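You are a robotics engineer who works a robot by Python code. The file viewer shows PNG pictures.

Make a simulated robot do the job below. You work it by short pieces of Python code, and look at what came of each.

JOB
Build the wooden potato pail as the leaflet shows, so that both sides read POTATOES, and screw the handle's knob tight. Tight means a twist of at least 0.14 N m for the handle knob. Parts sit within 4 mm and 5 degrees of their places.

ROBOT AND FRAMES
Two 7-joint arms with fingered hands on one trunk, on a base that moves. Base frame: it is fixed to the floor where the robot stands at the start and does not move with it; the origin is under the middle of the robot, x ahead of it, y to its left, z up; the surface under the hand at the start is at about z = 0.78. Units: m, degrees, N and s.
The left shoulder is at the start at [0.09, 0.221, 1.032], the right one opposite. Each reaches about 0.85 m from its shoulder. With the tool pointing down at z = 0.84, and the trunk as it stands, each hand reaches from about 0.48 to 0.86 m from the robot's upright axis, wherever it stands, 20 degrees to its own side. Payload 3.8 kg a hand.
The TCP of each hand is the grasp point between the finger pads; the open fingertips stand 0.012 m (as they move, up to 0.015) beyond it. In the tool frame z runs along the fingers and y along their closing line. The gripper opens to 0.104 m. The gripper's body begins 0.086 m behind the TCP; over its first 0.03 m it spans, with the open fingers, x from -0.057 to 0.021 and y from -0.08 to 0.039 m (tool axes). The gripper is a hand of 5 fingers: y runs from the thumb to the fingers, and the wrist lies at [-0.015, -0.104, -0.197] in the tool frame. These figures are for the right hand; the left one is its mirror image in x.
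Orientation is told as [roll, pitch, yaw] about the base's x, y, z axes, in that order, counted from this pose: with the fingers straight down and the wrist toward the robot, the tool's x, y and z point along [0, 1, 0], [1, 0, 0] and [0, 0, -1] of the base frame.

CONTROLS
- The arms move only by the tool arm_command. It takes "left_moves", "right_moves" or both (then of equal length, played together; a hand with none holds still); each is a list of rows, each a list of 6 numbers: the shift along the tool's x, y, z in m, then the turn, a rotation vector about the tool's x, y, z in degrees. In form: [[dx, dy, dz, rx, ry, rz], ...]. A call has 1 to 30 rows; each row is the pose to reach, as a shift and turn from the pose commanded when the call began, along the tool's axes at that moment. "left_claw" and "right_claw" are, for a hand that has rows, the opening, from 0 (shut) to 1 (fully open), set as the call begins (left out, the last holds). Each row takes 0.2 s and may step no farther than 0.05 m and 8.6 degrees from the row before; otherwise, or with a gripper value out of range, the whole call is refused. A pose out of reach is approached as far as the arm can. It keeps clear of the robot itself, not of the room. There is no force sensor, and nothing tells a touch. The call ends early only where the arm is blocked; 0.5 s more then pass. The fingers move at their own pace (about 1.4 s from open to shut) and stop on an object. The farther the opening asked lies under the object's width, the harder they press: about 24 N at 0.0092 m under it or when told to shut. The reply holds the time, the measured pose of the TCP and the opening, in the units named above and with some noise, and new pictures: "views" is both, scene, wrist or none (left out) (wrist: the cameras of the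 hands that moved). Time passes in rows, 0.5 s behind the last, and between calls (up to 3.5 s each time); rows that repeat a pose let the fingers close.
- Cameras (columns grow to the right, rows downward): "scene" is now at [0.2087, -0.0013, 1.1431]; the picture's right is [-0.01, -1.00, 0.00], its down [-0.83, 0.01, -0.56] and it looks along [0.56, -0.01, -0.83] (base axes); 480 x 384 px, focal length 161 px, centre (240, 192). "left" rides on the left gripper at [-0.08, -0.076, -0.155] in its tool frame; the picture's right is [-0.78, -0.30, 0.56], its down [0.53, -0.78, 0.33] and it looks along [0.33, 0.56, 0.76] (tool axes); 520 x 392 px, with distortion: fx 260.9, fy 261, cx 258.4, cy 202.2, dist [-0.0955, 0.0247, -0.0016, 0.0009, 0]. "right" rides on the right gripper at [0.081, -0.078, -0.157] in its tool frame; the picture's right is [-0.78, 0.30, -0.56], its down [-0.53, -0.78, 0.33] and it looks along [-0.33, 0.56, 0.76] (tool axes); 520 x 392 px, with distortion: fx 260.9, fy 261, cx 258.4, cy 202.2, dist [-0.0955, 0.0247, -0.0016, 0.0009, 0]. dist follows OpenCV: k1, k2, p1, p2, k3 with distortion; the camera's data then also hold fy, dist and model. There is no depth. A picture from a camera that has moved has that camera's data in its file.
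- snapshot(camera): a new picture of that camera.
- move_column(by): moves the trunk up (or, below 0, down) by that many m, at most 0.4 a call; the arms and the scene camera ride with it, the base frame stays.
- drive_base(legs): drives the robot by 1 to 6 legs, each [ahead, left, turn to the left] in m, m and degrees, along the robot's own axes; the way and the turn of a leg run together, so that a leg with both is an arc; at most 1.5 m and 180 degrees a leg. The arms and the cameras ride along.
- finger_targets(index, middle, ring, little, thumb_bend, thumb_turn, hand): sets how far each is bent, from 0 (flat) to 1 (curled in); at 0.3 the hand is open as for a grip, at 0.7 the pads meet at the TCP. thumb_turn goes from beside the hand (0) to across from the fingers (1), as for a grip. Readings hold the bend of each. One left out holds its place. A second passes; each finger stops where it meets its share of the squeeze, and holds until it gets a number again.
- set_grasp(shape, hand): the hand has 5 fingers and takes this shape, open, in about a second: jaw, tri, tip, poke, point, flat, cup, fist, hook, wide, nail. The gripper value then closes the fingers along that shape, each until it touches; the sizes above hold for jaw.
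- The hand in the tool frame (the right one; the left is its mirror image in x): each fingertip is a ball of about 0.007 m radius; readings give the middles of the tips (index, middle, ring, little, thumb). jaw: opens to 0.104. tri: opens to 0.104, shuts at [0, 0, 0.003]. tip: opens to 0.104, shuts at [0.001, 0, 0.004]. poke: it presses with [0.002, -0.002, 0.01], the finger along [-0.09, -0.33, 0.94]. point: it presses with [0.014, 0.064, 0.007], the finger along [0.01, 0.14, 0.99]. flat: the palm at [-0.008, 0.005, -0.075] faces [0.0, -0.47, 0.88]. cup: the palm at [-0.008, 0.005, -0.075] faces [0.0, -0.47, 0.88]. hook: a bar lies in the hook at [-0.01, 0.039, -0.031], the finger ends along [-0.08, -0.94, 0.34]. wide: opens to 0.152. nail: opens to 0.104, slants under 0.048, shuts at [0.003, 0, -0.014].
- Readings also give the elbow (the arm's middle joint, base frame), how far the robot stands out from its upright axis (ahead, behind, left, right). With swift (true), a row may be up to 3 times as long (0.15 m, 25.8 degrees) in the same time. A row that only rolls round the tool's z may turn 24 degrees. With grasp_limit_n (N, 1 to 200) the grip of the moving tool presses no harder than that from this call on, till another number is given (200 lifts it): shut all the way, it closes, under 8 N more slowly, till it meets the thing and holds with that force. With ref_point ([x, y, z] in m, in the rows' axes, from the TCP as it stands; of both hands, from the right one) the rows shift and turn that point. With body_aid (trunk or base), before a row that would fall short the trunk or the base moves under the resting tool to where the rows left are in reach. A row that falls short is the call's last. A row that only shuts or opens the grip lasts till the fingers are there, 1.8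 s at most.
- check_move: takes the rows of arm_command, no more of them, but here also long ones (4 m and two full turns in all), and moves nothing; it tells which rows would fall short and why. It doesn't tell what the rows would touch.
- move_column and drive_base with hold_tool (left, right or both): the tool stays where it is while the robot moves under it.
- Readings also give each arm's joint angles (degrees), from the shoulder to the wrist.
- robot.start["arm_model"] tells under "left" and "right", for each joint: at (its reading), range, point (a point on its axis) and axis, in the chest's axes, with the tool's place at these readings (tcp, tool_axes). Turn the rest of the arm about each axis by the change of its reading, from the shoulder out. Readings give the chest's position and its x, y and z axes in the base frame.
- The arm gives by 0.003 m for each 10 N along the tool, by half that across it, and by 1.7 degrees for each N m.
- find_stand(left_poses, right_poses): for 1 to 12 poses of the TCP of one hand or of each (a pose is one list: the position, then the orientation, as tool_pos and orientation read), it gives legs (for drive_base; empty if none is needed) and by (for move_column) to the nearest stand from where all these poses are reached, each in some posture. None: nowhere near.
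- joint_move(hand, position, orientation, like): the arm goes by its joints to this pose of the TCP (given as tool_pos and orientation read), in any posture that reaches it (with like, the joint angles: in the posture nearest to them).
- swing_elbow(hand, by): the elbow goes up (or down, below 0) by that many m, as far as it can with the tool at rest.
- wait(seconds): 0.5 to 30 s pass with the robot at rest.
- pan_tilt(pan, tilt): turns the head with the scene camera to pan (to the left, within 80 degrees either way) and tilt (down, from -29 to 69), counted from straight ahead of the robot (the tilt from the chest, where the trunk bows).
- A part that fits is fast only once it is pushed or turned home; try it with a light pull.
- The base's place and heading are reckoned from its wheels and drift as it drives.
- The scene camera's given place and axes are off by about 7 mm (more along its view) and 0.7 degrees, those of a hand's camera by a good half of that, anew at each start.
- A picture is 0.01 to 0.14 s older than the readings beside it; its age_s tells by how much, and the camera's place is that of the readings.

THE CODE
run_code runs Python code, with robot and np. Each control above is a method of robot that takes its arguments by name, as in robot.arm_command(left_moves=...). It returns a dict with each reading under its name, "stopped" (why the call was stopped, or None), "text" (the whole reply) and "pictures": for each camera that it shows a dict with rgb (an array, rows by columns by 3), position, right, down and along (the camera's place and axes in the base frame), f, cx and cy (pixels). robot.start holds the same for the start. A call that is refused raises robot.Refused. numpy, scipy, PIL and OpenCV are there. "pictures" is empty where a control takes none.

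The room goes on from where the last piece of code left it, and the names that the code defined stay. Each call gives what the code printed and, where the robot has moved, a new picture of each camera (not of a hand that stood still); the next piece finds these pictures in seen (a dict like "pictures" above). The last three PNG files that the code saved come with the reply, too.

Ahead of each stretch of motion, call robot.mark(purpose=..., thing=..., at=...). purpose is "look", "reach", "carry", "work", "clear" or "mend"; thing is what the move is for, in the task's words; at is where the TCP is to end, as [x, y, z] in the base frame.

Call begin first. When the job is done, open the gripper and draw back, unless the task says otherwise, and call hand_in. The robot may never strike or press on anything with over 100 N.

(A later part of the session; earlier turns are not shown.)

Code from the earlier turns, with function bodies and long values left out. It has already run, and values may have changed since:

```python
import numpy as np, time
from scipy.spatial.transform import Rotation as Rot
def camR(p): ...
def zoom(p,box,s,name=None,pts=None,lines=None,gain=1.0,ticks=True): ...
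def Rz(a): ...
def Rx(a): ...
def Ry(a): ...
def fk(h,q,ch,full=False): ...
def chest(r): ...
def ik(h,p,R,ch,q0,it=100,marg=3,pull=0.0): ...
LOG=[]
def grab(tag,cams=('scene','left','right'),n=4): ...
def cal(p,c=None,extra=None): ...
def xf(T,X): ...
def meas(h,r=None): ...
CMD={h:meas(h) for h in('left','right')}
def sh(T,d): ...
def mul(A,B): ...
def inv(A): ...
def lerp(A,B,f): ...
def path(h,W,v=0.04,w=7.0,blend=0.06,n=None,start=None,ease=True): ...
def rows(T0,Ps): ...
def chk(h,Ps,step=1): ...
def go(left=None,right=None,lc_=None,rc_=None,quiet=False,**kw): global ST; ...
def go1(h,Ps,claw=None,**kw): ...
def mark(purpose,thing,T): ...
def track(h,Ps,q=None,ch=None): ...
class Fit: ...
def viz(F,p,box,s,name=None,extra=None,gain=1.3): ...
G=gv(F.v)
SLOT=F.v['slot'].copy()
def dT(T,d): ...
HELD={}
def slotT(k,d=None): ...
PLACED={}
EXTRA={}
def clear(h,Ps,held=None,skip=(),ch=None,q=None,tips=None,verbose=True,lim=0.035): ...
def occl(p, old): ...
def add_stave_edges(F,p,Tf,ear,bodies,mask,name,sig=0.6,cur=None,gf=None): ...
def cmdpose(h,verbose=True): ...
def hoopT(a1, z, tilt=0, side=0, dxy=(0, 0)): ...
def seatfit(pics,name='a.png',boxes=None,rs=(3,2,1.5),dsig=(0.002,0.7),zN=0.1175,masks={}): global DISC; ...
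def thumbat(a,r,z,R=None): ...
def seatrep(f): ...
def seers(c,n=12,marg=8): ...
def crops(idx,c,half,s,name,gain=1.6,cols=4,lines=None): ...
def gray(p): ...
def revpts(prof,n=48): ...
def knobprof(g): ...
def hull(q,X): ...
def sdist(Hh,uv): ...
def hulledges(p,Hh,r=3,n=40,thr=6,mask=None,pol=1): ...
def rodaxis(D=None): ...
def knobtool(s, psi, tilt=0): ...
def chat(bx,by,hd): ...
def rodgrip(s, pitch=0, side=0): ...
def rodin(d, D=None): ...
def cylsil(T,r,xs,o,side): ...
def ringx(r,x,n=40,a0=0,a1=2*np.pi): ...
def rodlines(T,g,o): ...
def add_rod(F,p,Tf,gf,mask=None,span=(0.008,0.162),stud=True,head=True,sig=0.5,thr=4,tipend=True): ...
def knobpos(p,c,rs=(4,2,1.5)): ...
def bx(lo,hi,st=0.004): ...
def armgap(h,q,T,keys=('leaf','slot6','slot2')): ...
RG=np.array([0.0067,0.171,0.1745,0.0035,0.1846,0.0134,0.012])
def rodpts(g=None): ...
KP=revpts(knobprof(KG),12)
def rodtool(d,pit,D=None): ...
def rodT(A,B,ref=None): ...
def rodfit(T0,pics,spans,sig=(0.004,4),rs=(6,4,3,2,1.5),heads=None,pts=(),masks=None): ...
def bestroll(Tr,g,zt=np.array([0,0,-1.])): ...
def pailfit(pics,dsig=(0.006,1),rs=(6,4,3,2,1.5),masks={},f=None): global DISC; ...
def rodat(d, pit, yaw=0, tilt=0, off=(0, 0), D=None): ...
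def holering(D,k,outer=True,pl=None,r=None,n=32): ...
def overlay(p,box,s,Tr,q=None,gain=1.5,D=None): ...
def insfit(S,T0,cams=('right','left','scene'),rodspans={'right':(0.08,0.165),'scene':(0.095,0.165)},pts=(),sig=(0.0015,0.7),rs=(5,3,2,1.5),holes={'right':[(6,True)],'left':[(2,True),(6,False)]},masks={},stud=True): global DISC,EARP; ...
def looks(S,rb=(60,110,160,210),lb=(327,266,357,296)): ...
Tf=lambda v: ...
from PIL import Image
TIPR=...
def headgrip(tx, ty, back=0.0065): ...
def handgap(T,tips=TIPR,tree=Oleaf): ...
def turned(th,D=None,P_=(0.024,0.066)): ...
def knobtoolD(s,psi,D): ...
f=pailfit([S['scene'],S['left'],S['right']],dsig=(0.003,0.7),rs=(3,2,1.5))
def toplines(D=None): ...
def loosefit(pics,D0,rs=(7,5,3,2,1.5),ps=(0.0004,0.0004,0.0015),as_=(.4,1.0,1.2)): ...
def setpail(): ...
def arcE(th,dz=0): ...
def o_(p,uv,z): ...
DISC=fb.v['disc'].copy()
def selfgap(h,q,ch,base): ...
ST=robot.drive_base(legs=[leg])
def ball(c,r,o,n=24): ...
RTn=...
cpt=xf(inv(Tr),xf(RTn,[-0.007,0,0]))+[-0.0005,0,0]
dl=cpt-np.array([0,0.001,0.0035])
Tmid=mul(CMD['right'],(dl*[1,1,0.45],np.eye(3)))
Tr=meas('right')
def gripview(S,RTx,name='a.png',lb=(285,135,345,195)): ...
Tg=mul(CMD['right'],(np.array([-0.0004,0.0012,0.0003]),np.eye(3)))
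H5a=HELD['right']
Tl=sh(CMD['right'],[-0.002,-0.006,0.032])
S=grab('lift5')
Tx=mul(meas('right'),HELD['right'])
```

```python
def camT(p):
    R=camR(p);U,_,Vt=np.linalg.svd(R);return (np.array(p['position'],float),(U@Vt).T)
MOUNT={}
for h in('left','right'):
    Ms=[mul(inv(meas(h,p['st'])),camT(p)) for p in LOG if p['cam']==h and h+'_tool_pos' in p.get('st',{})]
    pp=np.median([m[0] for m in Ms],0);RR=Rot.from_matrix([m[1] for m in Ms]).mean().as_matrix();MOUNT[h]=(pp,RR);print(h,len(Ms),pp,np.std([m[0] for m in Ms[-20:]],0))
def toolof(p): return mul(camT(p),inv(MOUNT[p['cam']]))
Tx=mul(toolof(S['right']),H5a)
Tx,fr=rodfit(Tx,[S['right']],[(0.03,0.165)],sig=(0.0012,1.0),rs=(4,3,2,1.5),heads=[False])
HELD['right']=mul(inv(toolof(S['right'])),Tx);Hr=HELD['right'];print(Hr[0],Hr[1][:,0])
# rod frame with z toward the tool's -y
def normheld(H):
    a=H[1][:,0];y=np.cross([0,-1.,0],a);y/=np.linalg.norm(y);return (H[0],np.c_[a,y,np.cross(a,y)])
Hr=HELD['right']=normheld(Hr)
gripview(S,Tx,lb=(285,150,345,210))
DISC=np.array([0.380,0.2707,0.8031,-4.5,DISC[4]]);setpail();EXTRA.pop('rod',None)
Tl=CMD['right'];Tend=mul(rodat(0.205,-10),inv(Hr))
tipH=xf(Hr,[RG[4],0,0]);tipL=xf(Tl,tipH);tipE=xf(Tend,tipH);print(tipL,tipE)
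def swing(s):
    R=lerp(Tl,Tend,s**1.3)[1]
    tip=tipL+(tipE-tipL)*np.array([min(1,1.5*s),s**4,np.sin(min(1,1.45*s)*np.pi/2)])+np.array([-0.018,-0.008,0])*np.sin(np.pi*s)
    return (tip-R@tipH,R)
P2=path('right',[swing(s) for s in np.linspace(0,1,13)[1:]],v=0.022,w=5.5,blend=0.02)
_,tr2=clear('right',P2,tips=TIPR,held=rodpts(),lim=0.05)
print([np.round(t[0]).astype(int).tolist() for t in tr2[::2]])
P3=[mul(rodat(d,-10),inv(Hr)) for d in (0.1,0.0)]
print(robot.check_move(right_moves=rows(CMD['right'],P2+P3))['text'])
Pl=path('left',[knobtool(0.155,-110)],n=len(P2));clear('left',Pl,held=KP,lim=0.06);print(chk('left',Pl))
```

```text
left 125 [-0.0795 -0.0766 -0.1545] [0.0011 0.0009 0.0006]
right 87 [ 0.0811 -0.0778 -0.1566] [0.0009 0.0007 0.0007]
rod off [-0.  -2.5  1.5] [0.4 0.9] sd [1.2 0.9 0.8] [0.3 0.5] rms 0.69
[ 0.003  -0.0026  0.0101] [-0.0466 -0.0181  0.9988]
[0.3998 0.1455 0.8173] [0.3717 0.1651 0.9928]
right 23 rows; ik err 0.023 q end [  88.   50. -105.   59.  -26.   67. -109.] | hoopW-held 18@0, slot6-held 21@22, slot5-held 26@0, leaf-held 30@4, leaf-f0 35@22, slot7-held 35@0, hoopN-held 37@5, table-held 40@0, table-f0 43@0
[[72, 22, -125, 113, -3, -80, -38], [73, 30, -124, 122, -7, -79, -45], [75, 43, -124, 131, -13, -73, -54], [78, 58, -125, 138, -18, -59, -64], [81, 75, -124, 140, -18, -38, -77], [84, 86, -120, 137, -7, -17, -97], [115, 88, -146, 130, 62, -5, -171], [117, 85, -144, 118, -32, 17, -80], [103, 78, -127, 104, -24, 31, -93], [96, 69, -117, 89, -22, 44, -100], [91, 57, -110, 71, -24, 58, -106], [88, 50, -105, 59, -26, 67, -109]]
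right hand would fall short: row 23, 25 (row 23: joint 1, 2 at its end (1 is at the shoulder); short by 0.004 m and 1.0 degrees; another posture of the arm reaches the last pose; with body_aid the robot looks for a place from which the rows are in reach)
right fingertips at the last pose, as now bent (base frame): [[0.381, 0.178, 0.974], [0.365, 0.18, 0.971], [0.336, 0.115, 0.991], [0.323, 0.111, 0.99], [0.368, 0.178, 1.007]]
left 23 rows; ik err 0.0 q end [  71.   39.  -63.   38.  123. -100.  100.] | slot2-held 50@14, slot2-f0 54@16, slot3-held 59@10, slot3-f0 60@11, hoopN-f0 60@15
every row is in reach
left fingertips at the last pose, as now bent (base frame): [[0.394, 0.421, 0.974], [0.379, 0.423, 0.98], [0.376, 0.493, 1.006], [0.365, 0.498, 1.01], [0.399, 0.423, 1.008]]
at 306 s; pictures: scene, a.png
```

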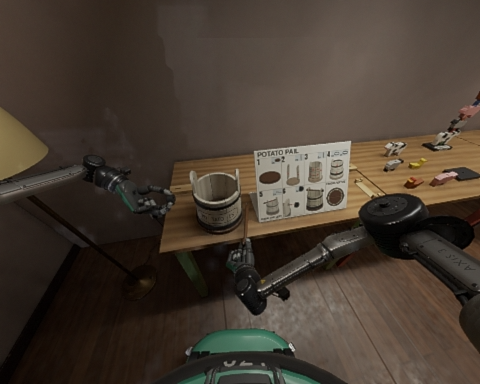

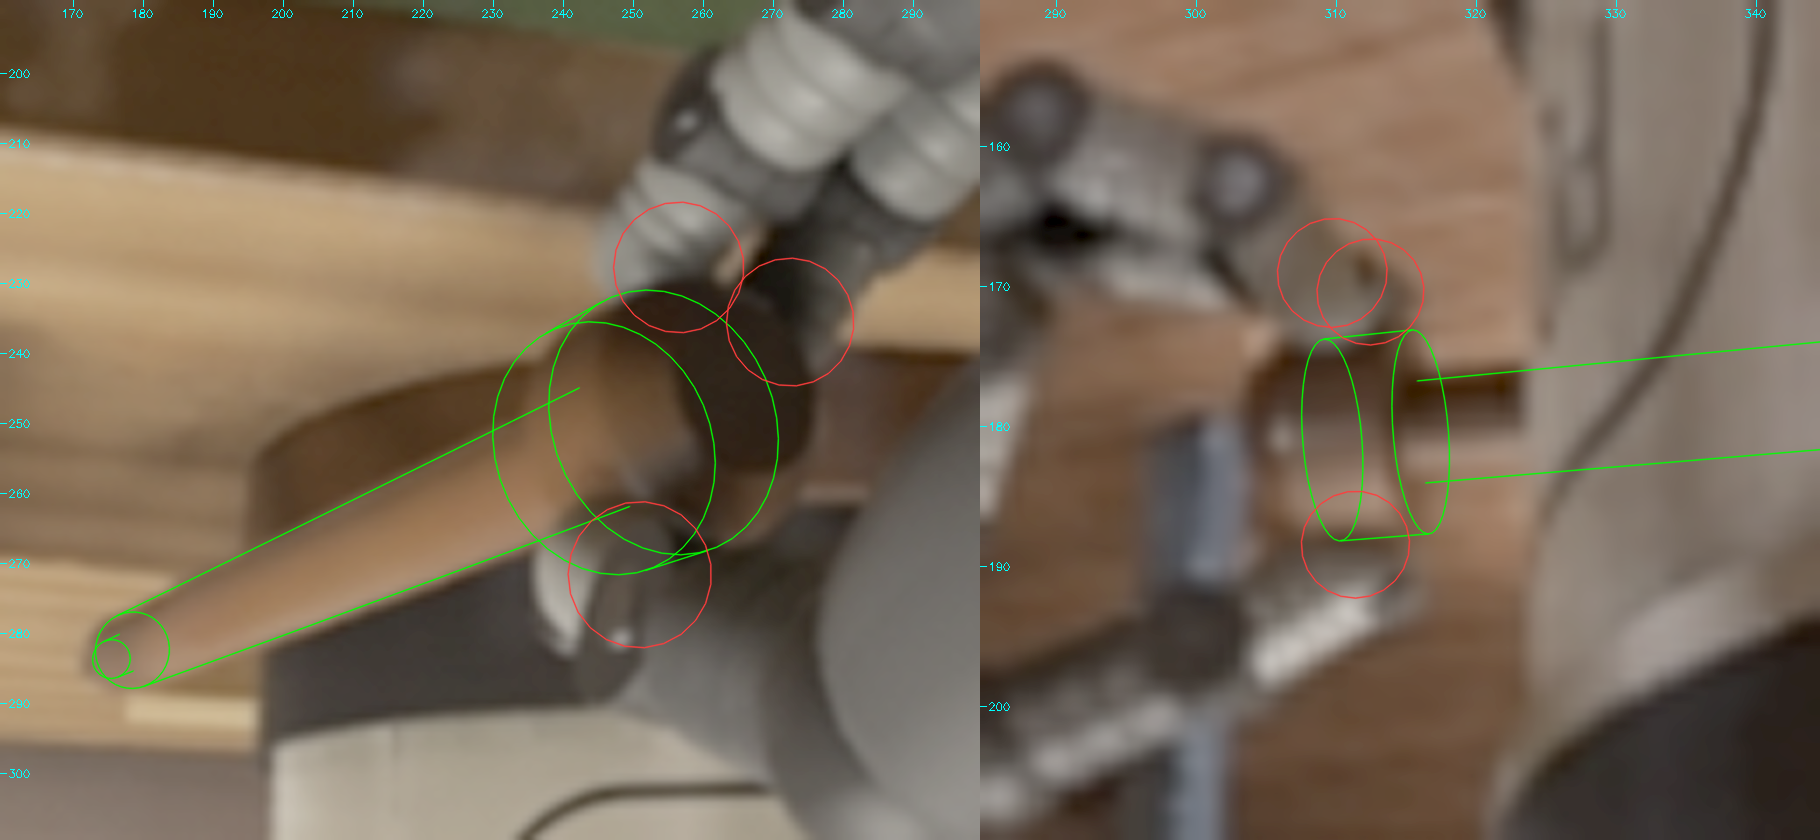

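```python
tipT=xf(Hr,[RG[4],0,0]);hd_=np.array([0.0004,0.0003,0.0102]);a=(tipT-hd_)/np.linalg.norm(tipT-hd_)
Hr=HELD['right']=normheld((hd_,np.c_[a,a,a]));print(Hr[0],Hr[1][:,0])
ch=chest(ST);q0=np.array(ST['right_joint angles'])
for roll in(-10,-30,-50):
    Tend=mul(rodat(0.205,roll),inv(Hr))
    qe,e=ik('right',*Tend,ch,[80,40,-80,55,130,-70,75],pull=0.03);print(roll,np.round(qe),e)
    for s in np.linspace(0,1,7):
        T=fk('right',q0+(qe-q0)*s,ch);print('  ',np.round(T[0],3),'tip',np.round(xf(mul(T,Hr),[RG[4],0,0]),3))
```

```text
[0.0004 0.0003 0.0102] [-0.0326 -0.0341  0.9989]
-10 [ 74.  50. -77.  58. 133. -73.  79.] 5.60722454350883e-06
   [0.209 0.186 0.819] tip [0.399 0.146 0.817]
   [0.228 0.088 0.783] tip [ 0.353 -0.051  0.73 ]
   [0.212 0.028 0.766] tip [ 0.217 -0.139  0.665]
   [0.199 0.014 0.773] tip [ 0.094 -0.083  0.641]
   [0.221 0.027 0.811] tip [0.078 0.061 0.683]
   [0.281 0.024 0.886] tip [0.193 0.177 0.805]
   [ 0.356 -0.029  0.993] tip [0.372 0.165 0.993]
-30 [ 66.  56. -71.  68. 136. -57.  62.] 6.437805470812597e-06
   [0.209 0.186 0.819] tip [0.399 0.146 0.817]
   [0.215 0.101 0.775] tip [ 0.345 -0.029  0.71 ]
   [0.193 0.054 0.752] tip [ 0.21  -0.1    0.632]
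   [0.181 0.048 0.758] tip [ 0.091 -0.039  0.61 ]
   [0.208 0.059 0.802] tip [0.078 0.097 0.662]
   [0.277 0.044 0.882] tip [0.193 0.198 0.796]
   [ 0.355 -0.029  0.993] tip [0.372 0.165 0.993]
-50 [ 55.  58. -63.  73. 143. -47.  39.] 9.606629953677907e-06
   [0.209 0.186 0.819] tip [0.399 0.146 0.817]
   [0.203 0.115 0.766] tip [ 0.337 -0.005  0.691]
   [0.174 0.083 0.739] tip [ 0.199 -0.055  0.604]
   [0.162 0.088 0.749] tip [0.083 0.015 0.587]
   [0.197 0.098 0.798] tip [0.076 0.144 0.653]
   [0.273 0.068 0.883] tip [0.195 0.224 0.796]
   [ 0.355 -0.029  0.993] tip [0.372 0.165 0.993]
at 306 s; pictures: none, as the robot has not moved
```

```python
def wristswivel(h,T,qs):
    return ik(h,*T,ch,qs,pull=0.0)
for roll in(-10,-30,-50):
    Tend=mul(rodat(0.205,roll),inv(Hr))
    for seed in([88,50,-105,59,-26,67,-109],[75,45,-90,59,-30,67,-100]):
        qe,e=ik('right',*Tend,ch,seed,pull=0.0);print(roll,np.round(qe),round(e,4))
        print('   tips',[np.round(xf(mul(fk('right',q0+(qe-q0)*s,ch),Hr),[RG[4],0,0]),2).tolist() for s in np.linspace(0,1,7)])
def mkswing(roll_end=-10,pw=1.0,rise=1.0,back=0.02,side=-0.008,pitch=0,rollmid=0,n=24,dend=0.205):
    Tend=mul(rodat(dend,roll_end),inv(Hr));tipH=xf(Hr,[RG[4],0,0]);tipL=xf(CMD['right'],tipH);tipE=xf(Tend,tipH)
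    A=mul(CMD['right'],Hr);B=mul(Tend,Hr)
    def ypr(R):
        y=np.degrees(np.arctan2(R[1,0],R[0,0]));p=-np.degrees(np.arcsin(R[2,0]));M=(Rz(y)@Ry(p)).T@R;return np.array([y,p,np.degrees(np.arctan2(M[2,1],M[1,1]))])
    a,b=ypr(A[1]),ypr(B[1]);out=[]
    for s in np.linspace(0,1,17)[1:]:
        v=a+(b-a)*s**pw+np.array([0,pitch,rollmid])*np.sin(np.pi*s**pw);R=Rz(v[0])@Ry(v[1])@Rx(v[2])
        tip=tipL+(tipE-tipL)*np.array([min(1,2*s),s**4,np.sin(min(1,rise*s)*np.pi/2)])+np.array([-back,side,0])*np.sin(np.pi*s)
        out.append(mul((tip-R@[RG[4],0,0],R),inv(Hr)))
    return path('right',out,n=n,blend=0.02)
for kw in [dict(pitch=p,rollmid=r,rise=ri) for p in(-25,-12,0,15) for r in(-25,0,25) for ri in(1.0,1.5)]:
    P=mkswing(**kw);tr=track('right',P);Q=np.array([t[0] for t in tr])
    txt=robot.check_move(right_moves=rows(CMD['right'],P+[mul(rodat(d,-10),inv(Hr)) for d in (0.1,0.0)]))['text'].split('\n')[0]
    print(kw,np.round(Q[-1]).astype(int),'maxq4',round(Q[:,3].max()),'step',round(np.abs(np.diff(Q,axis=0)).max()),txt[:110])
```

```text
-10 [  89.   50. -105.   58.  -27.   67. -108.] 0.0001
   tips [[0.4, 0.15, 0.82], [0.48, 0.21, 0.83], [0.54, 0.26, 0.86], [0.55, 0.28, 0.9], [0.53, 0.27, 0.93], [0.46, 0.23, 0.96], [0.37, 0.17, 0.99]]
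-10 [  81.   50.  -91.   58.  -37.   70. -104.] 0.0001
   tips [[0.4, 0.15, 0.82], [0.49, 0.22, 0.84], [0.54, 0.28, 0.89], [0.56, 0.3, 0.94], [0.53, 0.29, 0.97], [0.47, 0.24, 0.98], [0.37, 0.17, 0.99]]
-30 [  84.   57. -100.   68.  -25.   52. -126.] 0.0
   tips [[0.4, 0.15, 0.82], [0.48, 0.2, 0.83], [0.53, 0.25, 0.87], [0.54, 0.27, 0.91], [0.52, 0.26, 0.95], [0.46, 0.23, 0.97], [0.37, 0.17, 0.99]]
-30 [  75.   57.  -85.   68.  -35.   55. -122.] 0.0
   tips [[0.4, 0.15, 0.82], [0.48, 0.21, 0.84], [0.53, 0.26, 0.89], [0.55, 0.28, 0.95], [0.52, 0.28, 0.98], [0.46, 0.24, 0.99], [0.37, 0.17, 0.99]]
-50 [  73.   60.  -90.   73.  -17.   43. -152.] 0.0
   tips [[0.4, 0.15, 0.82], [0.47, 0.2, 0.82], [0.52, 0.24, 0.85], [0.53, 0.27, 0.9], [0.51, 0.26, 0.94], [0.45, 0.23, 0.98], [0.37, 0.17, 0.99]]
-50 [  64.   60.  -76.   73.  -27.   44. -146.] 0.0
   tips [[0.4, 0.15, 0.82], [0.47, 0.21, 0.83], [0.52, 0.26, 0.88], [0.54, 0.28, 0.94], [0.51, 0.27, 0.98], [0.46, 0.23, 1.0], [0.37, 0.17, 0.99]]
{'pitch': -25, 'rollmid': -25, 'rise': 1.0} [ 100   36 -146   47 -163  -72   51] maxq4 114 step 17 every row is in reach
{'pitch': -25, 'rollmid': -25, 'rise': 1.5} [ 100   36 -146   47 -163  -72   51] maxq4 119 step 19 every row is in reach
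{'pitch': -25, 'rollmid': 0, 'rise': 1.0} [ 100   36 -146   47 -163  -72   51] maxq4 116 step 13 every row is in reach
{'pitch': -25, 'rollmid': 0, 'rise': 1.5} [ 100   36 -146   47 -163  -72   51] maxq4 120 step 16 every row is in reach
{'pitch': -25, 'rollmid': 25, 'rise': 1.0} [ 100   36 -146   47 -163  -72   51] maxq4 116 step 15 every row is in reach
{'pitch': -25, 'rollmid': 25, 'rise': 1.5} [ 100   36 -146   47 -163  -72   51] maxq4 120 step 17 every row is in reach
{'pitch': -12, 'rollmid': -25, 'rise': 1.0} [ 100   36 -146   47 -163  -72   51] maxq4 127 step 46 every row is in reach
{'pitch': -12, 'rollmid': -25, 'rise': 1.5} [ 100   36 -146   47 -163  -72   51] maxq4 134 step 63 every row is in reach
{'pitch': -12, 'rollmid': 0, 'rise': 1.0} [ 100   36 -146   47 -163  -72   51] maxq4 127 step 41 every row is in reach
{'pitch': -12, 'rollmid': 0, 'rise': 1.5} [ 100   36 -146   47 -163  -72   51] maxq4 133 step 72 every row is in reach
{'pitch': -12, 'rollmid': 25, 'rise': 1.0} [ 100   36 -146   47 -163  -72   51] maxq4 124 step 30 every row is in reach
{'pitch': -12, 'rollmid': 25, 'rise': 1.5} [ 100   36 -146   47 -163  -72   51] maxq4 129 step 44 every row is in reach
{'pitch': 0, 'rollmid': -25, 'rise': 1.0} [  91   49 -109   58  -24   67 -110] maxq4 139 step 74 right hand would fall short: row 26 (row 26: joint 1, 2 at its end (1 is at the shoulder); short by 0.1 m and 
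{'pitch': 0, 'rollmid': -25, 'rise': 1.5} [ -65  146   17   63   25   64 -132] maxq4 143 step 80 right hand would fall short: row 11, 26 (row 11: joint 4 at its end (1 is at the shoulder); short by 0.01 m an
{'pitch': 0, 'rollmid': 0, 'rise': 1.0} [  90   49 -108   58  -25   67 -109] maxq4 137 step 84 right hand would fall short: row 13, 14, 15, 16, 17, 18, 19, 20, 21, 22, 23, 24, 25, 26 (row 13: joint 7 at it
{'pitch': 0, 'rollmid': 0, 'rise': 1.5} [ -65  146   17   63   25   64 -132] maxq4 142 step 100 right hand would fall short: row 26 (row 26: joint 1, 2 at its end (1 is at the shoulder); short by 0.1 m and 
{'pitch': 0, 'rollmid': 25, 'rise': 1.0} [  80   50  -88   58  -39   70 -104] maxq4 133 step 43 every row is in reach
{'pitch': 0, 'rollmid': 25, 'rise': 1.5} [  92   49 -111   58  -23   67 -110] maxq4 138 step 83 right hand would fall short: row 10, 11, 12, 13, 14, 15, 16, 17, 18, 19, 20, 21, 22, 23, 24, 25, 26 (row 10: j
{'pitch': 15, 'rollmid': -25, 'rise': 1.0} [  93   49 -113   58  -21   66 -111] maxq4 143 step 76 right hand would fall short: row 11, 12, 13, 15, 16, 17, 18, 19, 20, 21, 22, 23, 24, 25, 26 (row 11: joint 4 a
{'pitch': 15, 'rollmid': -25, 'rise': 1.5} [  93   49 -112   58  -21   67 -111] maxq4 143 step 78 right hand would fall short: row 9, 10, 11, 12, 13, 14, 15, 16, 17, 18, 19, 20, 21, 22, 23, 24, 25, 26 (row 9:
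{'pitch': 15, 'rollmid': 0, 'rise': 1.0} [  96   48 -119   58  -16   66 -113] maxq4 142 step 68 right hand would fall short: row 13, 14, 15, 16, 17, 18, 19, 20, 21, 22, 23, 24, 25, 26 (row 13: joint 3, 7 at
{'pitch': 15, 'rollmid': 0, 'rise': 1.5} [  96   48 -119   58  -16   66 -113] maxq4 143 step 68 right hand would fall short: row 7, 8, 9, 13, 14, 15, 16, 17, 18, 19, 20, 21, 22, 23, 24, 25, 26 (row 7: joint
{'pitch': 15, 'rollmid': 25, 'rise': 1.0} [  96   47 -120   58  -15   66 -113] maxq4 139 step 142 right hand would fall short: row 11, 12, 13, 14, 15, 16, 17, 18, 19, 20, 21, 22, 23, 24, 25, 26 (row 11: joint
{'pitch': 15, 'rollmid': 25, 'rise': 1.5} [  97   47 -120   58  -15   66 -113] maxq4 142 step 152 right hand would fall short: row 12, 13, 14, 15, 16, 17, 18, 19, 20, 21, 22, 23, 24, 25, 26 (row 12: joint 7 a
at 306 s; pictures: scene
```

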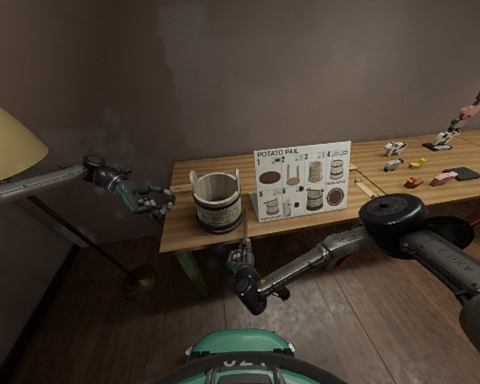

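```python
from scipy.optimize import least_squares
def tipof(q): return xf(mul(fk('right',q,ch),Hr),[RG[4],0,0])
def optcarry(qe,N=12,rise=1.1,back=0.02,w=(1,1,1,1,2,0.7,1),side=-0.008):
    tipL=tipof(q0);tipE=tipof(qe);ss=np.linspace(0,1,N+1)
    TP=np.array([tipL+(tipE-tipL)*np.array([min(1,2*s),s**4,np.sin(min(1,rise*s)*np.pi/2)])+np.array([-back,side,0])*np.sin(np.pi*s) for s in ss])
    def res(x):
        Q=np.vstack([q0,x.reshape(-1,7),qe])
        return np.r_[(np.diff(Q,axis=0)*w).ravel()/10,(np.diff(Q,2,axis=0)).ravel()/5,np.array([tipof(q)-t for q,t in zip(Q[1:-1],TP[1:-1])]).ravel()/0.002,np.maximum(Q[:,3]-126,0)]
    x0=np.array([q0+(qe-q0)*s for s in ss[1:-1]]).ravel()
    r=least_squares(res,x0,max_nfev=30);return np.vstack([q0,r.x.reshape(-1,7),qe])
Tend=mul(rodat(0.205,-10),inv(Hr))
res_={}
for seed in([88,50,-105,59,-26,67,-109],[75,45,-90,59,-30,67,-100]):
    qe,e=ik('right',*Tend,ch,seed,pull=0.0)
    Q=optcarry(qe);print(np.round(Q).astype(int))
    W=[fk('right',q,ch) for q in Q[1:-1]]+[Tend]
    print([np.round(xf(mul(T,Hr),[0,0,0]),2).tolist() for T in W])
    P=path('right',W,n=24,blend=0.02);_,tr=clear('right',P,tips=TIPR,held=rodpts(),lim=0.04);Qt=np.array([t[0] for t in tr]);print('step',round(np.abs(np.diff(Qt,axis=0)).max()))
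    print(robot.check_move(right_moves=rows(CMD['right'],P+[mul(rodat(d,-10),inv(Hr)) for d in (0.1,0.0)]))['text'].split('\n')[0])
    print(robot.check_move(right_moves=rows(CMD['right'],P+[mul(rodat(0.2,r_),inv(Hr)) for r_ in (-40,-70,-100,-130)]))['text'].split('\n')[0])
    res_[seed[0]]=P
```

```text
[[  73   19 -126  111   -1  -80  -36]
 [  73   37 -127  122  -15  -70  -49]
 [  73   53 -127  126  -26  -57  -61]
 [  74   66 -126  127  -34  -41  -72]
 [  77   77 -123  126  -37  -25  -81]
 [  80   83 -120  124  -38   -9  -87]
 [  83   85 -116  119  -37    5  -93]
 [  86   83 -112  111  -35   18  -96]
 [  88   79 -110  102  -33   30 -100]
 [  89   73 -108   92  -31   40 -102]
 [  90   66 -106   81  -30   50 -105]
 [  89   58 -106   70  -28   59 -107]
 [  89   50 -105   58  -27   67 -108]]
[[0.21, 0.14, 0.84], [0.2, 0.1, 0.85], [0.2, 0.07, 0.87], [0.21, 0.04, 0.89], [0.22, 0.02, 0.91], [0.23, -0.0, 0.94], [0.25, -0.01, 0.95], [0.28, -0.02, 0.97], [0.3, -0.03, 0.98], [0.32, -0.03, 0.99], [0.34, -0.03, 0.99], [0.36, -0.02, 0.99]]
right 24 rows; ik err 0.0001 q end [  82.   50.  -93.   58.  -35.   69. -105.] | hoopW-held 17@0, slot6-held 21@0, leaf-held 24@7, slot5-held 25@0, slot7-held 35@0, leaf-f0 35@23, table-held 35@0, hoopN-held 38@11
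step 10
every row is in reach
right hand would fall short: row 27, 28 (row 27: joint 7 at its end (1 is at the shoulder); short by 0.0 m and 13.0 degrees; another posture of the arm reaches the last pose; with body_aid the robot looks for a place from which the rows are in reach)
[[  73   19 -126  111   -1  -80  -36]
 [  72   36 -126  121  -15  -71  -48]
 [  71   52 -125  126  -26  -58  -60]
 [  71   66 -123  127  -35  -42  -71]
 [  72   76 -120  126  -39  -26  -79]
 [  75   83 -115  124  -40  -11  -85]
 [  77   86 -110  119  -40    4  -90]
 [  79   84 -106  112  -40   17  -94]
 [  81   80 -101  103  -39   30  -97]
 [  82   74  -98   93  -38   41  -99]
 [  82   67  -95   82  -38   51 -101]
 [  82   59  -93   70  -37   61 -103]
 [  81   50  -91   58  -37   70 -104]]
[[0.21, 0.15, 0.84], [0.2, 0.11, 0.85], [0.2, 0.07, 0.87], [0.21, 0.04, 0.89], [0.22, 0.02, 0.91], [0.23, -0.0, 0.93], [0.25, -0.02, 0.96], [0.28, -0.02, 0.97], [0.3, -0.03, 0.99], [0.32, -0.03, 0.99], [0.34, -0.03, 1.0], [0.36, -0.02, 0.99]]
right 24 rows; ik err 0.0 q end [  80.   50.  -89.   58.  -38.   70. -104.] | hoopW-held 17@0, slot6-held 21@0, slot5-held 25@0, leaf-held 25@7, slot7-held 35@0, leaf-f0 35@23, table-held 36@0, hoopN-held 38@10
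step 11
every row is in reach
right hand would fall short: row 27, 28 (row 27: joint 7 at its end (1 is at the shoulder); short by 0.0 m and 13.0 degrees; another posture of the arm reaches the last pose; with body_aid the robot looks for a place from which the rows are in reach)
at 306 s; pictures: scene
```

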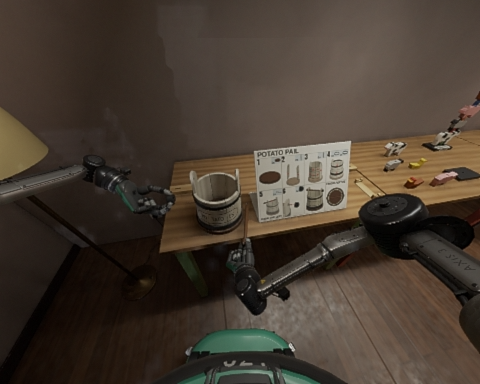

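```python
P=res_[75]
Pl=path('left',[knobtool(0.155,-112)],n=len(P))
mark('carry','handle rod',P[-1])
go(left=Pl,right=P)
print(ST['right_fingertips'],ST['left_fingertips'],ST['chest position'])
S=grab('preIns5')
Tx=mul(toolof(S['right']),Hr)
Image.fromarray(np.hstack([overlay(S['right'],(120,220,290,340),6,Tx)[:720],overlay(S['left'],(270,230,380,310),9,Tx)[:720]])).save('a.png')
```

```text
t 311.8 stopped None base [-0.2025, 0.2553, -6.8] chest [-0.2114, 0.2584, 1.2239]
  left [0.3921, 0.4249, 0.9919] [90.2, 67.7, 175.6] open 0.0216 err mm [-0.1 -0.3 -0.9] deg [-0.1  0.3 -0.1] q [81.2, 38.6, -90.1, 34.3, 143.9, -97.5, 96.3]
  right [0.3532, -0.0295, 0.9905] [79.6, 79.6, -17.1] open 0.0203 err mm [-2.4 -0.5 -2.8] deg [-0.3 -0.1 -0.2] q [83.4, 50.7, -95.0, 58.7, -34.6, 68.4, -105.1]
[[0.0099, 0.0155, 0.0027], [-0.0083, 0.0186, 0.0026], [-0.0251, -0.005, -0.0662], [-0.0367, -0.0053, -0.072], [0.001, -0.0165, 0.0019]] [[-0.0076, 0.0173, 0.0034], [0.0084, 0.0151, 0.0032], [0.0248, -0.0046, -0.0668], [0.0364, -0.0056, -0.0702], [0.0, -0.0176, 0.0021]] [-0.2114, 0.2584, 1.2239]
at 312 s; pictures: scene, right, left
```

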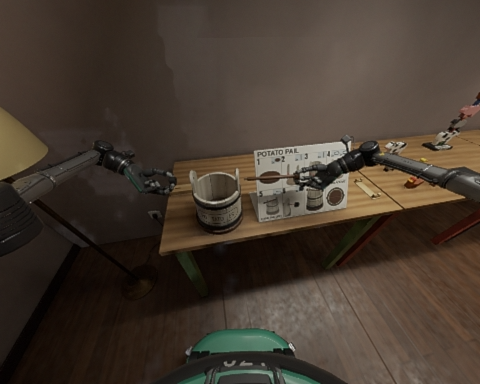

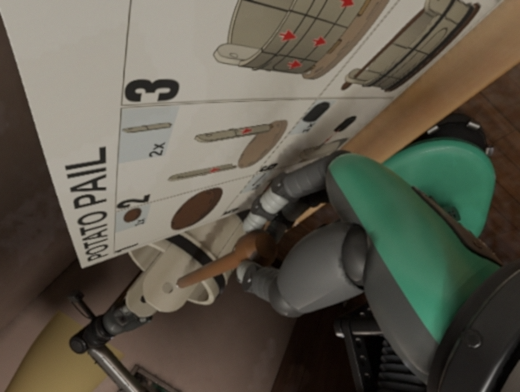

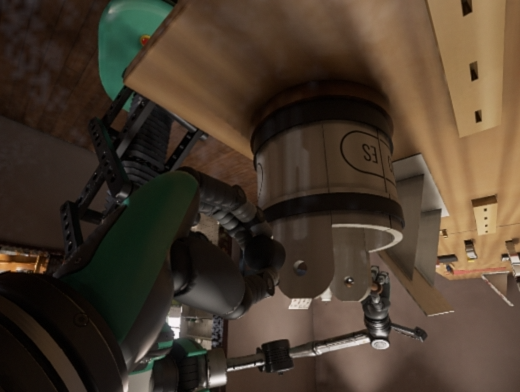

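```python
Image.fromarray(np.hstack([overlay(S['right'],(150,255,220,315),12,Tx)[:720],overlay(S['left'],(330,262,390,302),18,Tx)[:720]])).save('a.png')
Image.fromarray(np.hstack([zoom(S['right'],(150,255,220,315),12,gain=1.5)[:720],zoom(S['left'],(330,262,390,302),18,gain=1.6)[:720]])).save('b.png')
Image.fromarray(np.vstack([overlay(S['scene'],(180,160,320,200),13,Tx),zoom(S['scene'],(180,160,320,200),13,gain=1.5)])).save('c.png')
```

```text
at 312 s; pictures: a.png, b.png, c.png
```

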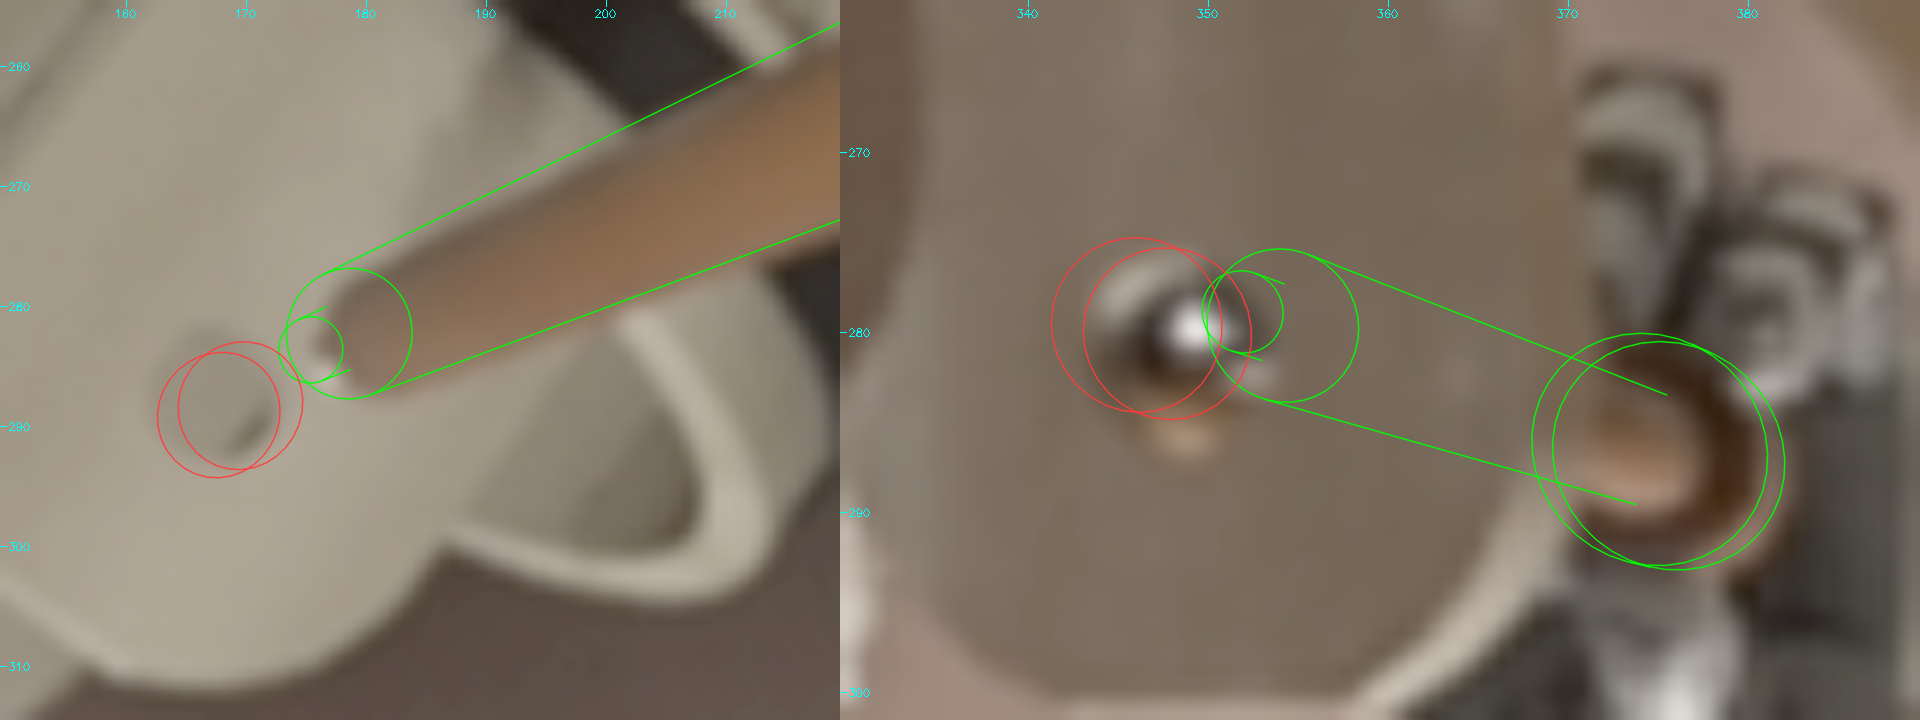

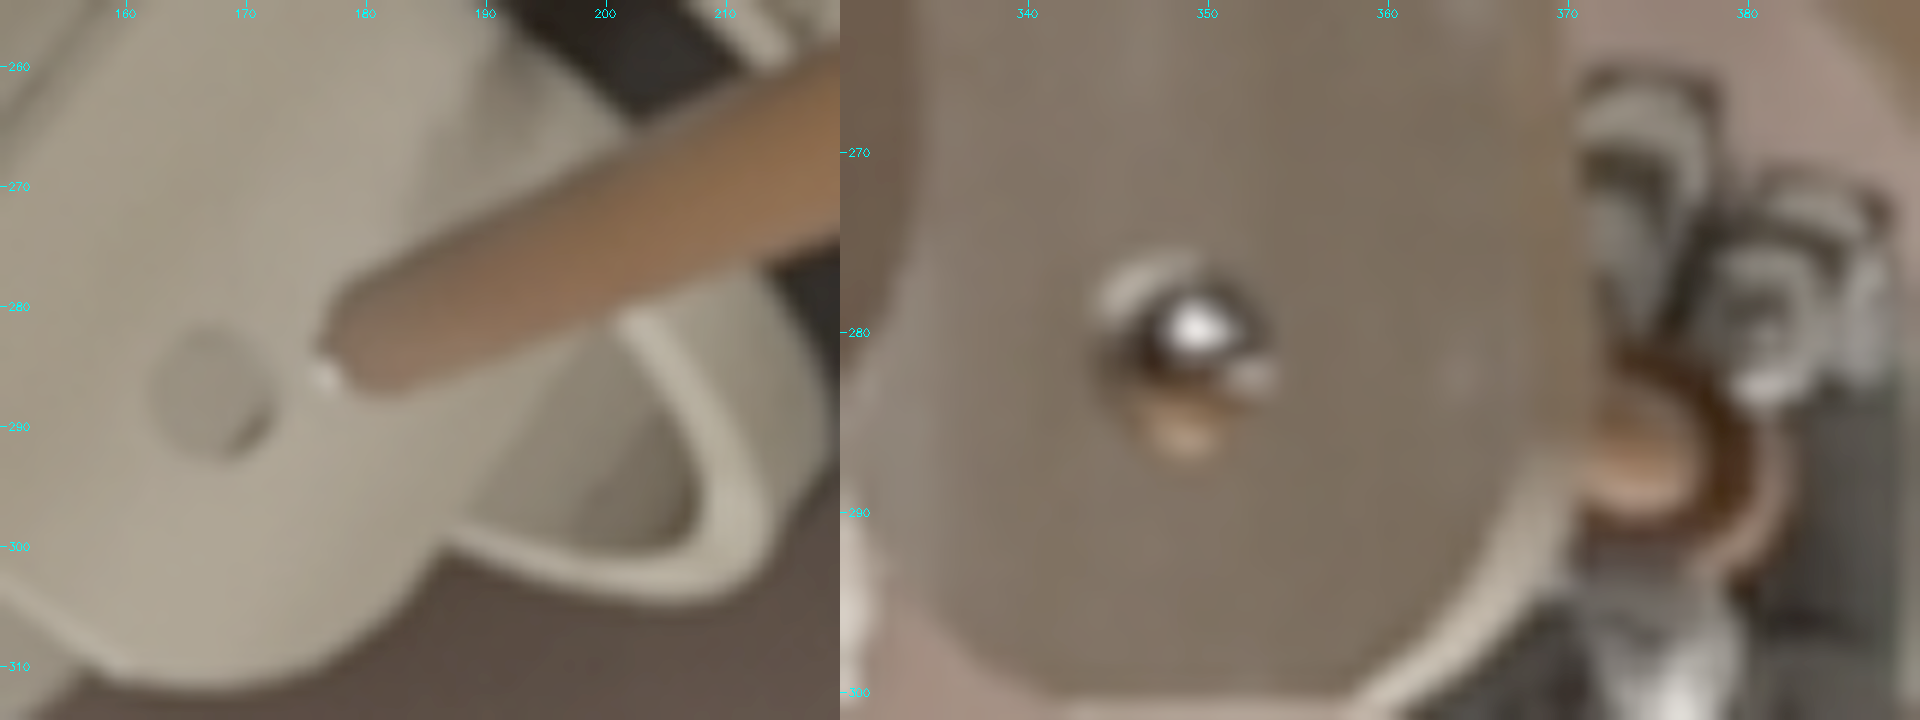

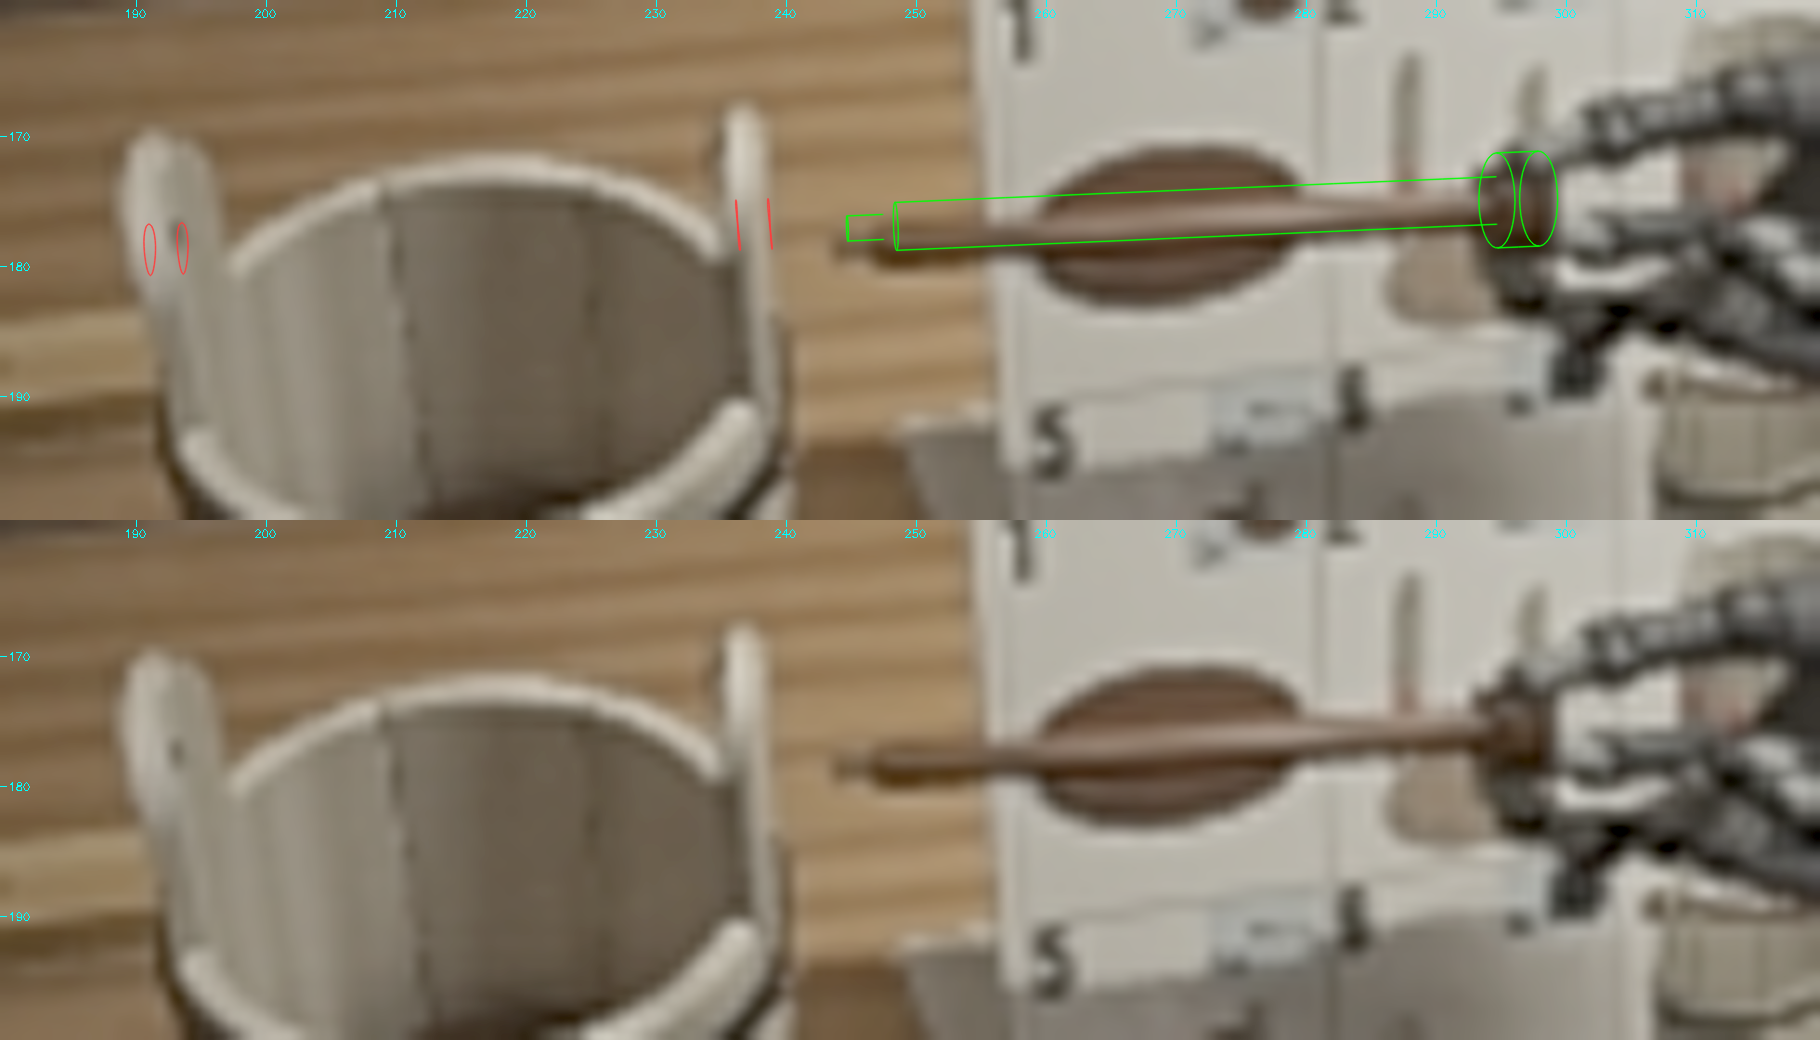

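```python
def holec(D,k,w,pl=None):
    # hole centre; w=0 outer face, 1 inner face
    T=slotT(k,D);T=T if pl is None else dT(T,pl);R_=G['Ro']-G['k']*G['hh']-w*G['th'];return xf(T,np.array([R_-G['Rs'],0,G['hh']]))
def rfit(S,Hin,rp=(),hp=(),spans={'right':(0.03,0.165),'scene':(0.02,0.165)},rs=(4,3,2,1.5),ears=(.3,.5,.8),asig=1.0,cams=('scene','left','right'),hedge=(),dsig=(0.002,0.6)):
    f=Fit();f.add('disc',DISC,[dsig[0],dsig[0],0.0008,dsig[1],1e-6]);f.add('slot',SLOT,1e-6)
    for j in PLACED:f.add('pl%d'%j,np.r_[0,0,0 if PLACED[j]['ear'] else 0.0016,0,0,0],np.r_[[.0003]*2,0.0006,np.radians(ears if PLACED[j]['ear'] else (.3,.6,.8))])
    f.add('d',np.zeros(6),np.r_[0.0012,0.0007,0.0007,1e-6,np.radians([asig]*2)])
    for c in cams:f.pic(S[c])
    pr=S['right'];M0=mul(inv(camT(cal(pr))),toolof(pr))
    def Tf(v):
        key='pic_%s_right'%pr['tag'];return dT(mul(mul(camT(cal(pr,extra=v[key])),M0),Hin),v['d'])
    Pf=lambda j:lambda v:dT(slotT(j,v['disc']),v['pl%d'%j])
    for r_ in rs:
        f.terms=[];bod=[(Pf(j)(f.v),PLACED[j]['ear']) for j in PLACED]
        for c in cams:
            p=S[c];m=occl(p,0)
            if c=='right':
                m=m.copy() if m is not None else None
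            for j in PLACED:
                if c=='right' and j not in(6,5):continue
                add_stave_edges(f,p,Pf(j),PLACED[j]['ear'],bod,m,'pl',sig=0.8,gf=lambda v:G,cur=['to','ti'] if c=='right' else ['ibot','to','ti'])
            if c in spans:add_rod(f,p,Tf,lambda v:RG,span=spans[c],head=False,stud=False,sig=0.5)
        for c,k,o in hedge:f.edge(S[c],(lambda k,o:lambda v:holering(v['disc'],k,o,v['pl%d'%k],r=0.0073,n=17)[:-1])(k,o),0.6,'hole',thr=2)
        for c,x,uv,sg in rp:f.pt(S[c],(lambda x:lambda v:xf(Tf(v),np.array([x,0,0])))(x),uv,sg)
        for c,k,w,uv,sg in hp:f.pt(S[c],(lambda k,w:lambda v:holec(v['disc'],k,w,v['pl%d'%k]))(k,w),uv,sg)
        f.search(r_);f.solve(2)
    f.T=Tf(f.v);f.Hn=normheld(dT(Hin,f.v['d']));f.H={k:holec(f.v['disc'],k,0.5,f.v['pl%d'%k]) for k in(6,2)}
    Tn=normup(f.T)
    print('disc',np.round(f.v['disc'][:4],4),'rms',round(f.rms,2),'rod in hand',np.round(f.v['d'][:3]*1e3,1),np.round(np.degrees(f.v['d'][4:]),2),'ear leans',[round(np.degrees(f.v['pl%d'%k][4]),1) for k in(6,2)])
    print('holes (mid) in rod frame [along, toward robot, up] mm:',{k:np.round(xf(inv(Tn),f.H[k])*1e3,1).tolist() for k in(6,2)})
    return f
def normup(T):
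    a=T[1][:,0];y=np.cross([0,0,1.],a);y/=np.linalg.norm(y);return (T[0],np.c_[a,y,np.cross(a,y)])
def fview(f,S,boxes={'right':((150,255,220,315),12),'left':((330,262,390,302),18)},name='a.png'):
    ims=[]
    for c,(b,s) in boxes.items():
        q=f.cam(S[c]);ims.append(zoom(q,b,s,gain=1.5,lines=rodlines(f.T,RG,q['position'])+[(holering(f.v['disc'],k,o,f.v['pl%d'%k]),1) for k in(2,6) for o in(True,False)]))
    h=min(i.shape[0] for i in ims);Image.fromarray(np.hstack([i[:h] for i in ims])).save(name)
f=rfit(S,Hr,rp=[('left',RG[4],(349.3,279.7),0.3),('right',0.173,(181.6,282.2),0.5),('scene',RG[4],(243.6,178.7),0.5),('left',0.0,(374.5,287.5),0.7)],hp=[('left',6,0.5,(348.4,281.3),0.3),('right',6,0,(167.3,287.3),0.4)])
fview(f,S)
Image.fromarray(np.hstack([viz(f,S['left'],(250,190,410,310),5.5)[:650],viz(f,S['right'],(120,230,240,320),7.3)[:650]])).save('b.png')
Image.fromarray(viz(f,S['scene'],(180,160,320,210),13)).save('c.png')
```

```text
Traceback (most recent call last):
  File "code283", line 39, in <module>
    f=rfit(S,Hr,rp=[('left',RG[4],(349.3,279.7),0.3),('right',0.173,(181.6,282.2),0.5),('scene',RG[4],(243.6,178.7),0.5),('left',0.0,(374.5,287.5),0.7)],hp=[('left',6,0.5,(348.4,281.3),0.3),('right',6,0,(167.3,287.3),0.4)])
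  File "code283", line 18, in rfit
    m=m.copy() if m is not None else None
      ^^^^^^
AttributeError: 'function' object has no attribute 'copy'
at 312 s; pictures: none, as the robot has not moved
```

```python
def rfit(S,Hin,rp=(),hp=(),spans={'right':(0.03,0.165),'scene':(0.02,0.165)},rs=(4,3,2,1.5),ears=(.3,.5,.8),asig=1.0,cams=('scene','left','right'),hedge=(),dsig=(0.002,0.6)):
    f=Fit();f.add('disc',DISC,[dsig[0],dsig[0],0.0008,dsig[1],1e-6]);f.add('slot',SLOT,1e-6)
    for j in PLACED:f.add('pl%d'%j,np.r_[0,0,0 if PLACED[j]['ear'] else 0.0016,0,0,0],np.r_[[.0003]*2,0.0006,np.radians(ears if PLACED[j]['ear'] else (.3,.6,.8))])
    f.add('d',np.zeros(6),np.r_[0.0012,0.0007,0.0007,1e-6,np.radians([asig]*2)])
    for c in cams:f.pic(S[c])
    pr=S['right'];M0=mul(inv(camT(cal(pr))),toolof(pr))
    def Tf(v):
        key='pic_%s_right'%pr['tag'];return dT(mul(mul(camT(cal(pr,extra=v[key])),M0),Hin),v['d'])
    Pf=lambda j:lambda v:dT(slotT(j,v['disc']),v['pl%d'%j])
    for r_ in rs:
        f.terms=[];bod=[(Pf(j)(f.v),PLACED[j]['ear']) for j in PLACED]
        for c in cams:
            p=S[c];m=occl(p,0)
            for j in PLACED:
                if c=='right' and j not in(6,5):continue
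                add_stave_edges(f,p,Pf(j),PLACED[j]['ear'],bod,m,'pl',sig=0.8,gf=lambda v:G,cur=['to','ti'] if c=='right' else ['ibot','to','ti'])
            if c in spans:add_rod(f,p,Tf,lambda v:RG,span=spans[c],head=False,stud=False,sig=0.5)
        for c,k,o in hedge:f.edge(S[c],(lambda k,o:lambda v:holering(v['disc'],k,o,v['pl%d'%k],r=0.0073,n=17)[:-1])(k,o),0.6,'hole',thr=2)
        for c,x,uv,sg in rp:f.pt(S[c],(lambda x:lambda v:xf(Tf(v),np.array([x,0,0])))(x),uv,sg)
        for c,k,w,uv,sg in hp:f.pt(S[c],(lambda k,w:lambda v:holec(v['disc'],k,w,v['pl%d'%k]))(k,w),uv,sg)
        f.search(r_);f.solve(2)
    f.T=Tf(f.v);f.Hn=normheld(dT(Hin,f.v['d']));f.H={k:holec(f.v['disc'],k,0.5,f.v['pl%d'%k]) for k in(6,2)}
    Tn=normup(f.T)
    print('disc',np.round(f.v['disc'][:4],4),'rms',round(f.rms,2),'rod in hand',np.round(f.v['d'][:3]*1e3,1),np.round(np.degrees(f.v['d'][4:]),2),'ear leans',[round(np.degrees(f.v['pl%d'%k][4]),1) for k in(6,2)])
    print('holes (mid) in rod frame [along, toward robot, up] mm:',{k:np.round(xf(inv(Tn),f.H[k])*1e3,1).tolist() for k in(6,2)})
    return f
f=rfit(S,Hr,rp=[('left',RG[4],(349.3,279.7),0.3),('right',0.173,(181.6,282.2),0.5),('scene',RG[4],(243.6,178.7),0.5),('left',0.0,(374.5,287.5),0.7)],hp=[('left',6,0.5,(348.4,281.3),0.3),('right',6,0,(167.3,287.3),0.4)])
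print({k:np.round(v*1e3,1) for k,v in f.v.items() if k.startswith('pic')})
fview(f,S)
Image.fromarray(np.hstack([viz(f,S['left'],(250,190,410,310),5.5)[:650],viz(f,S['right'],(120,230,240,320),7.3)[:650]])).save('b.png')
Image.fromarray(viz(f,S['scene'],(180,160,320,210),13)).save('c.png')
```

```text
disc [ 0.3815  0.2709  0.8036 -4.1416] rms 0.64 rod in hand [-0.6  0.3 -0.1] [0.28 0.86] ear leans [np.float64(0.3), np.float64(-0.3)]
holes (mid) in rod frame [along, toward robot, up] mm: {6: [210.1, -5.6, 6.5], 2: [372.2, -5.1, 8.3]}
{'pic_preIns5_scene': array([ 0.9, -0.6, -0.2,  2.1,  2.3, -1.4]), 'pic_preIns5_left': array([-0. , -0.9, -0. ,  1.3, -0.7, -1.3]), 'pic_preIns5_right': array([ 0.5,  0.4,  0.8, -0.3,  0.6,  0.2])}
at 312 s; pictures: a.png, b.png, c.png
```

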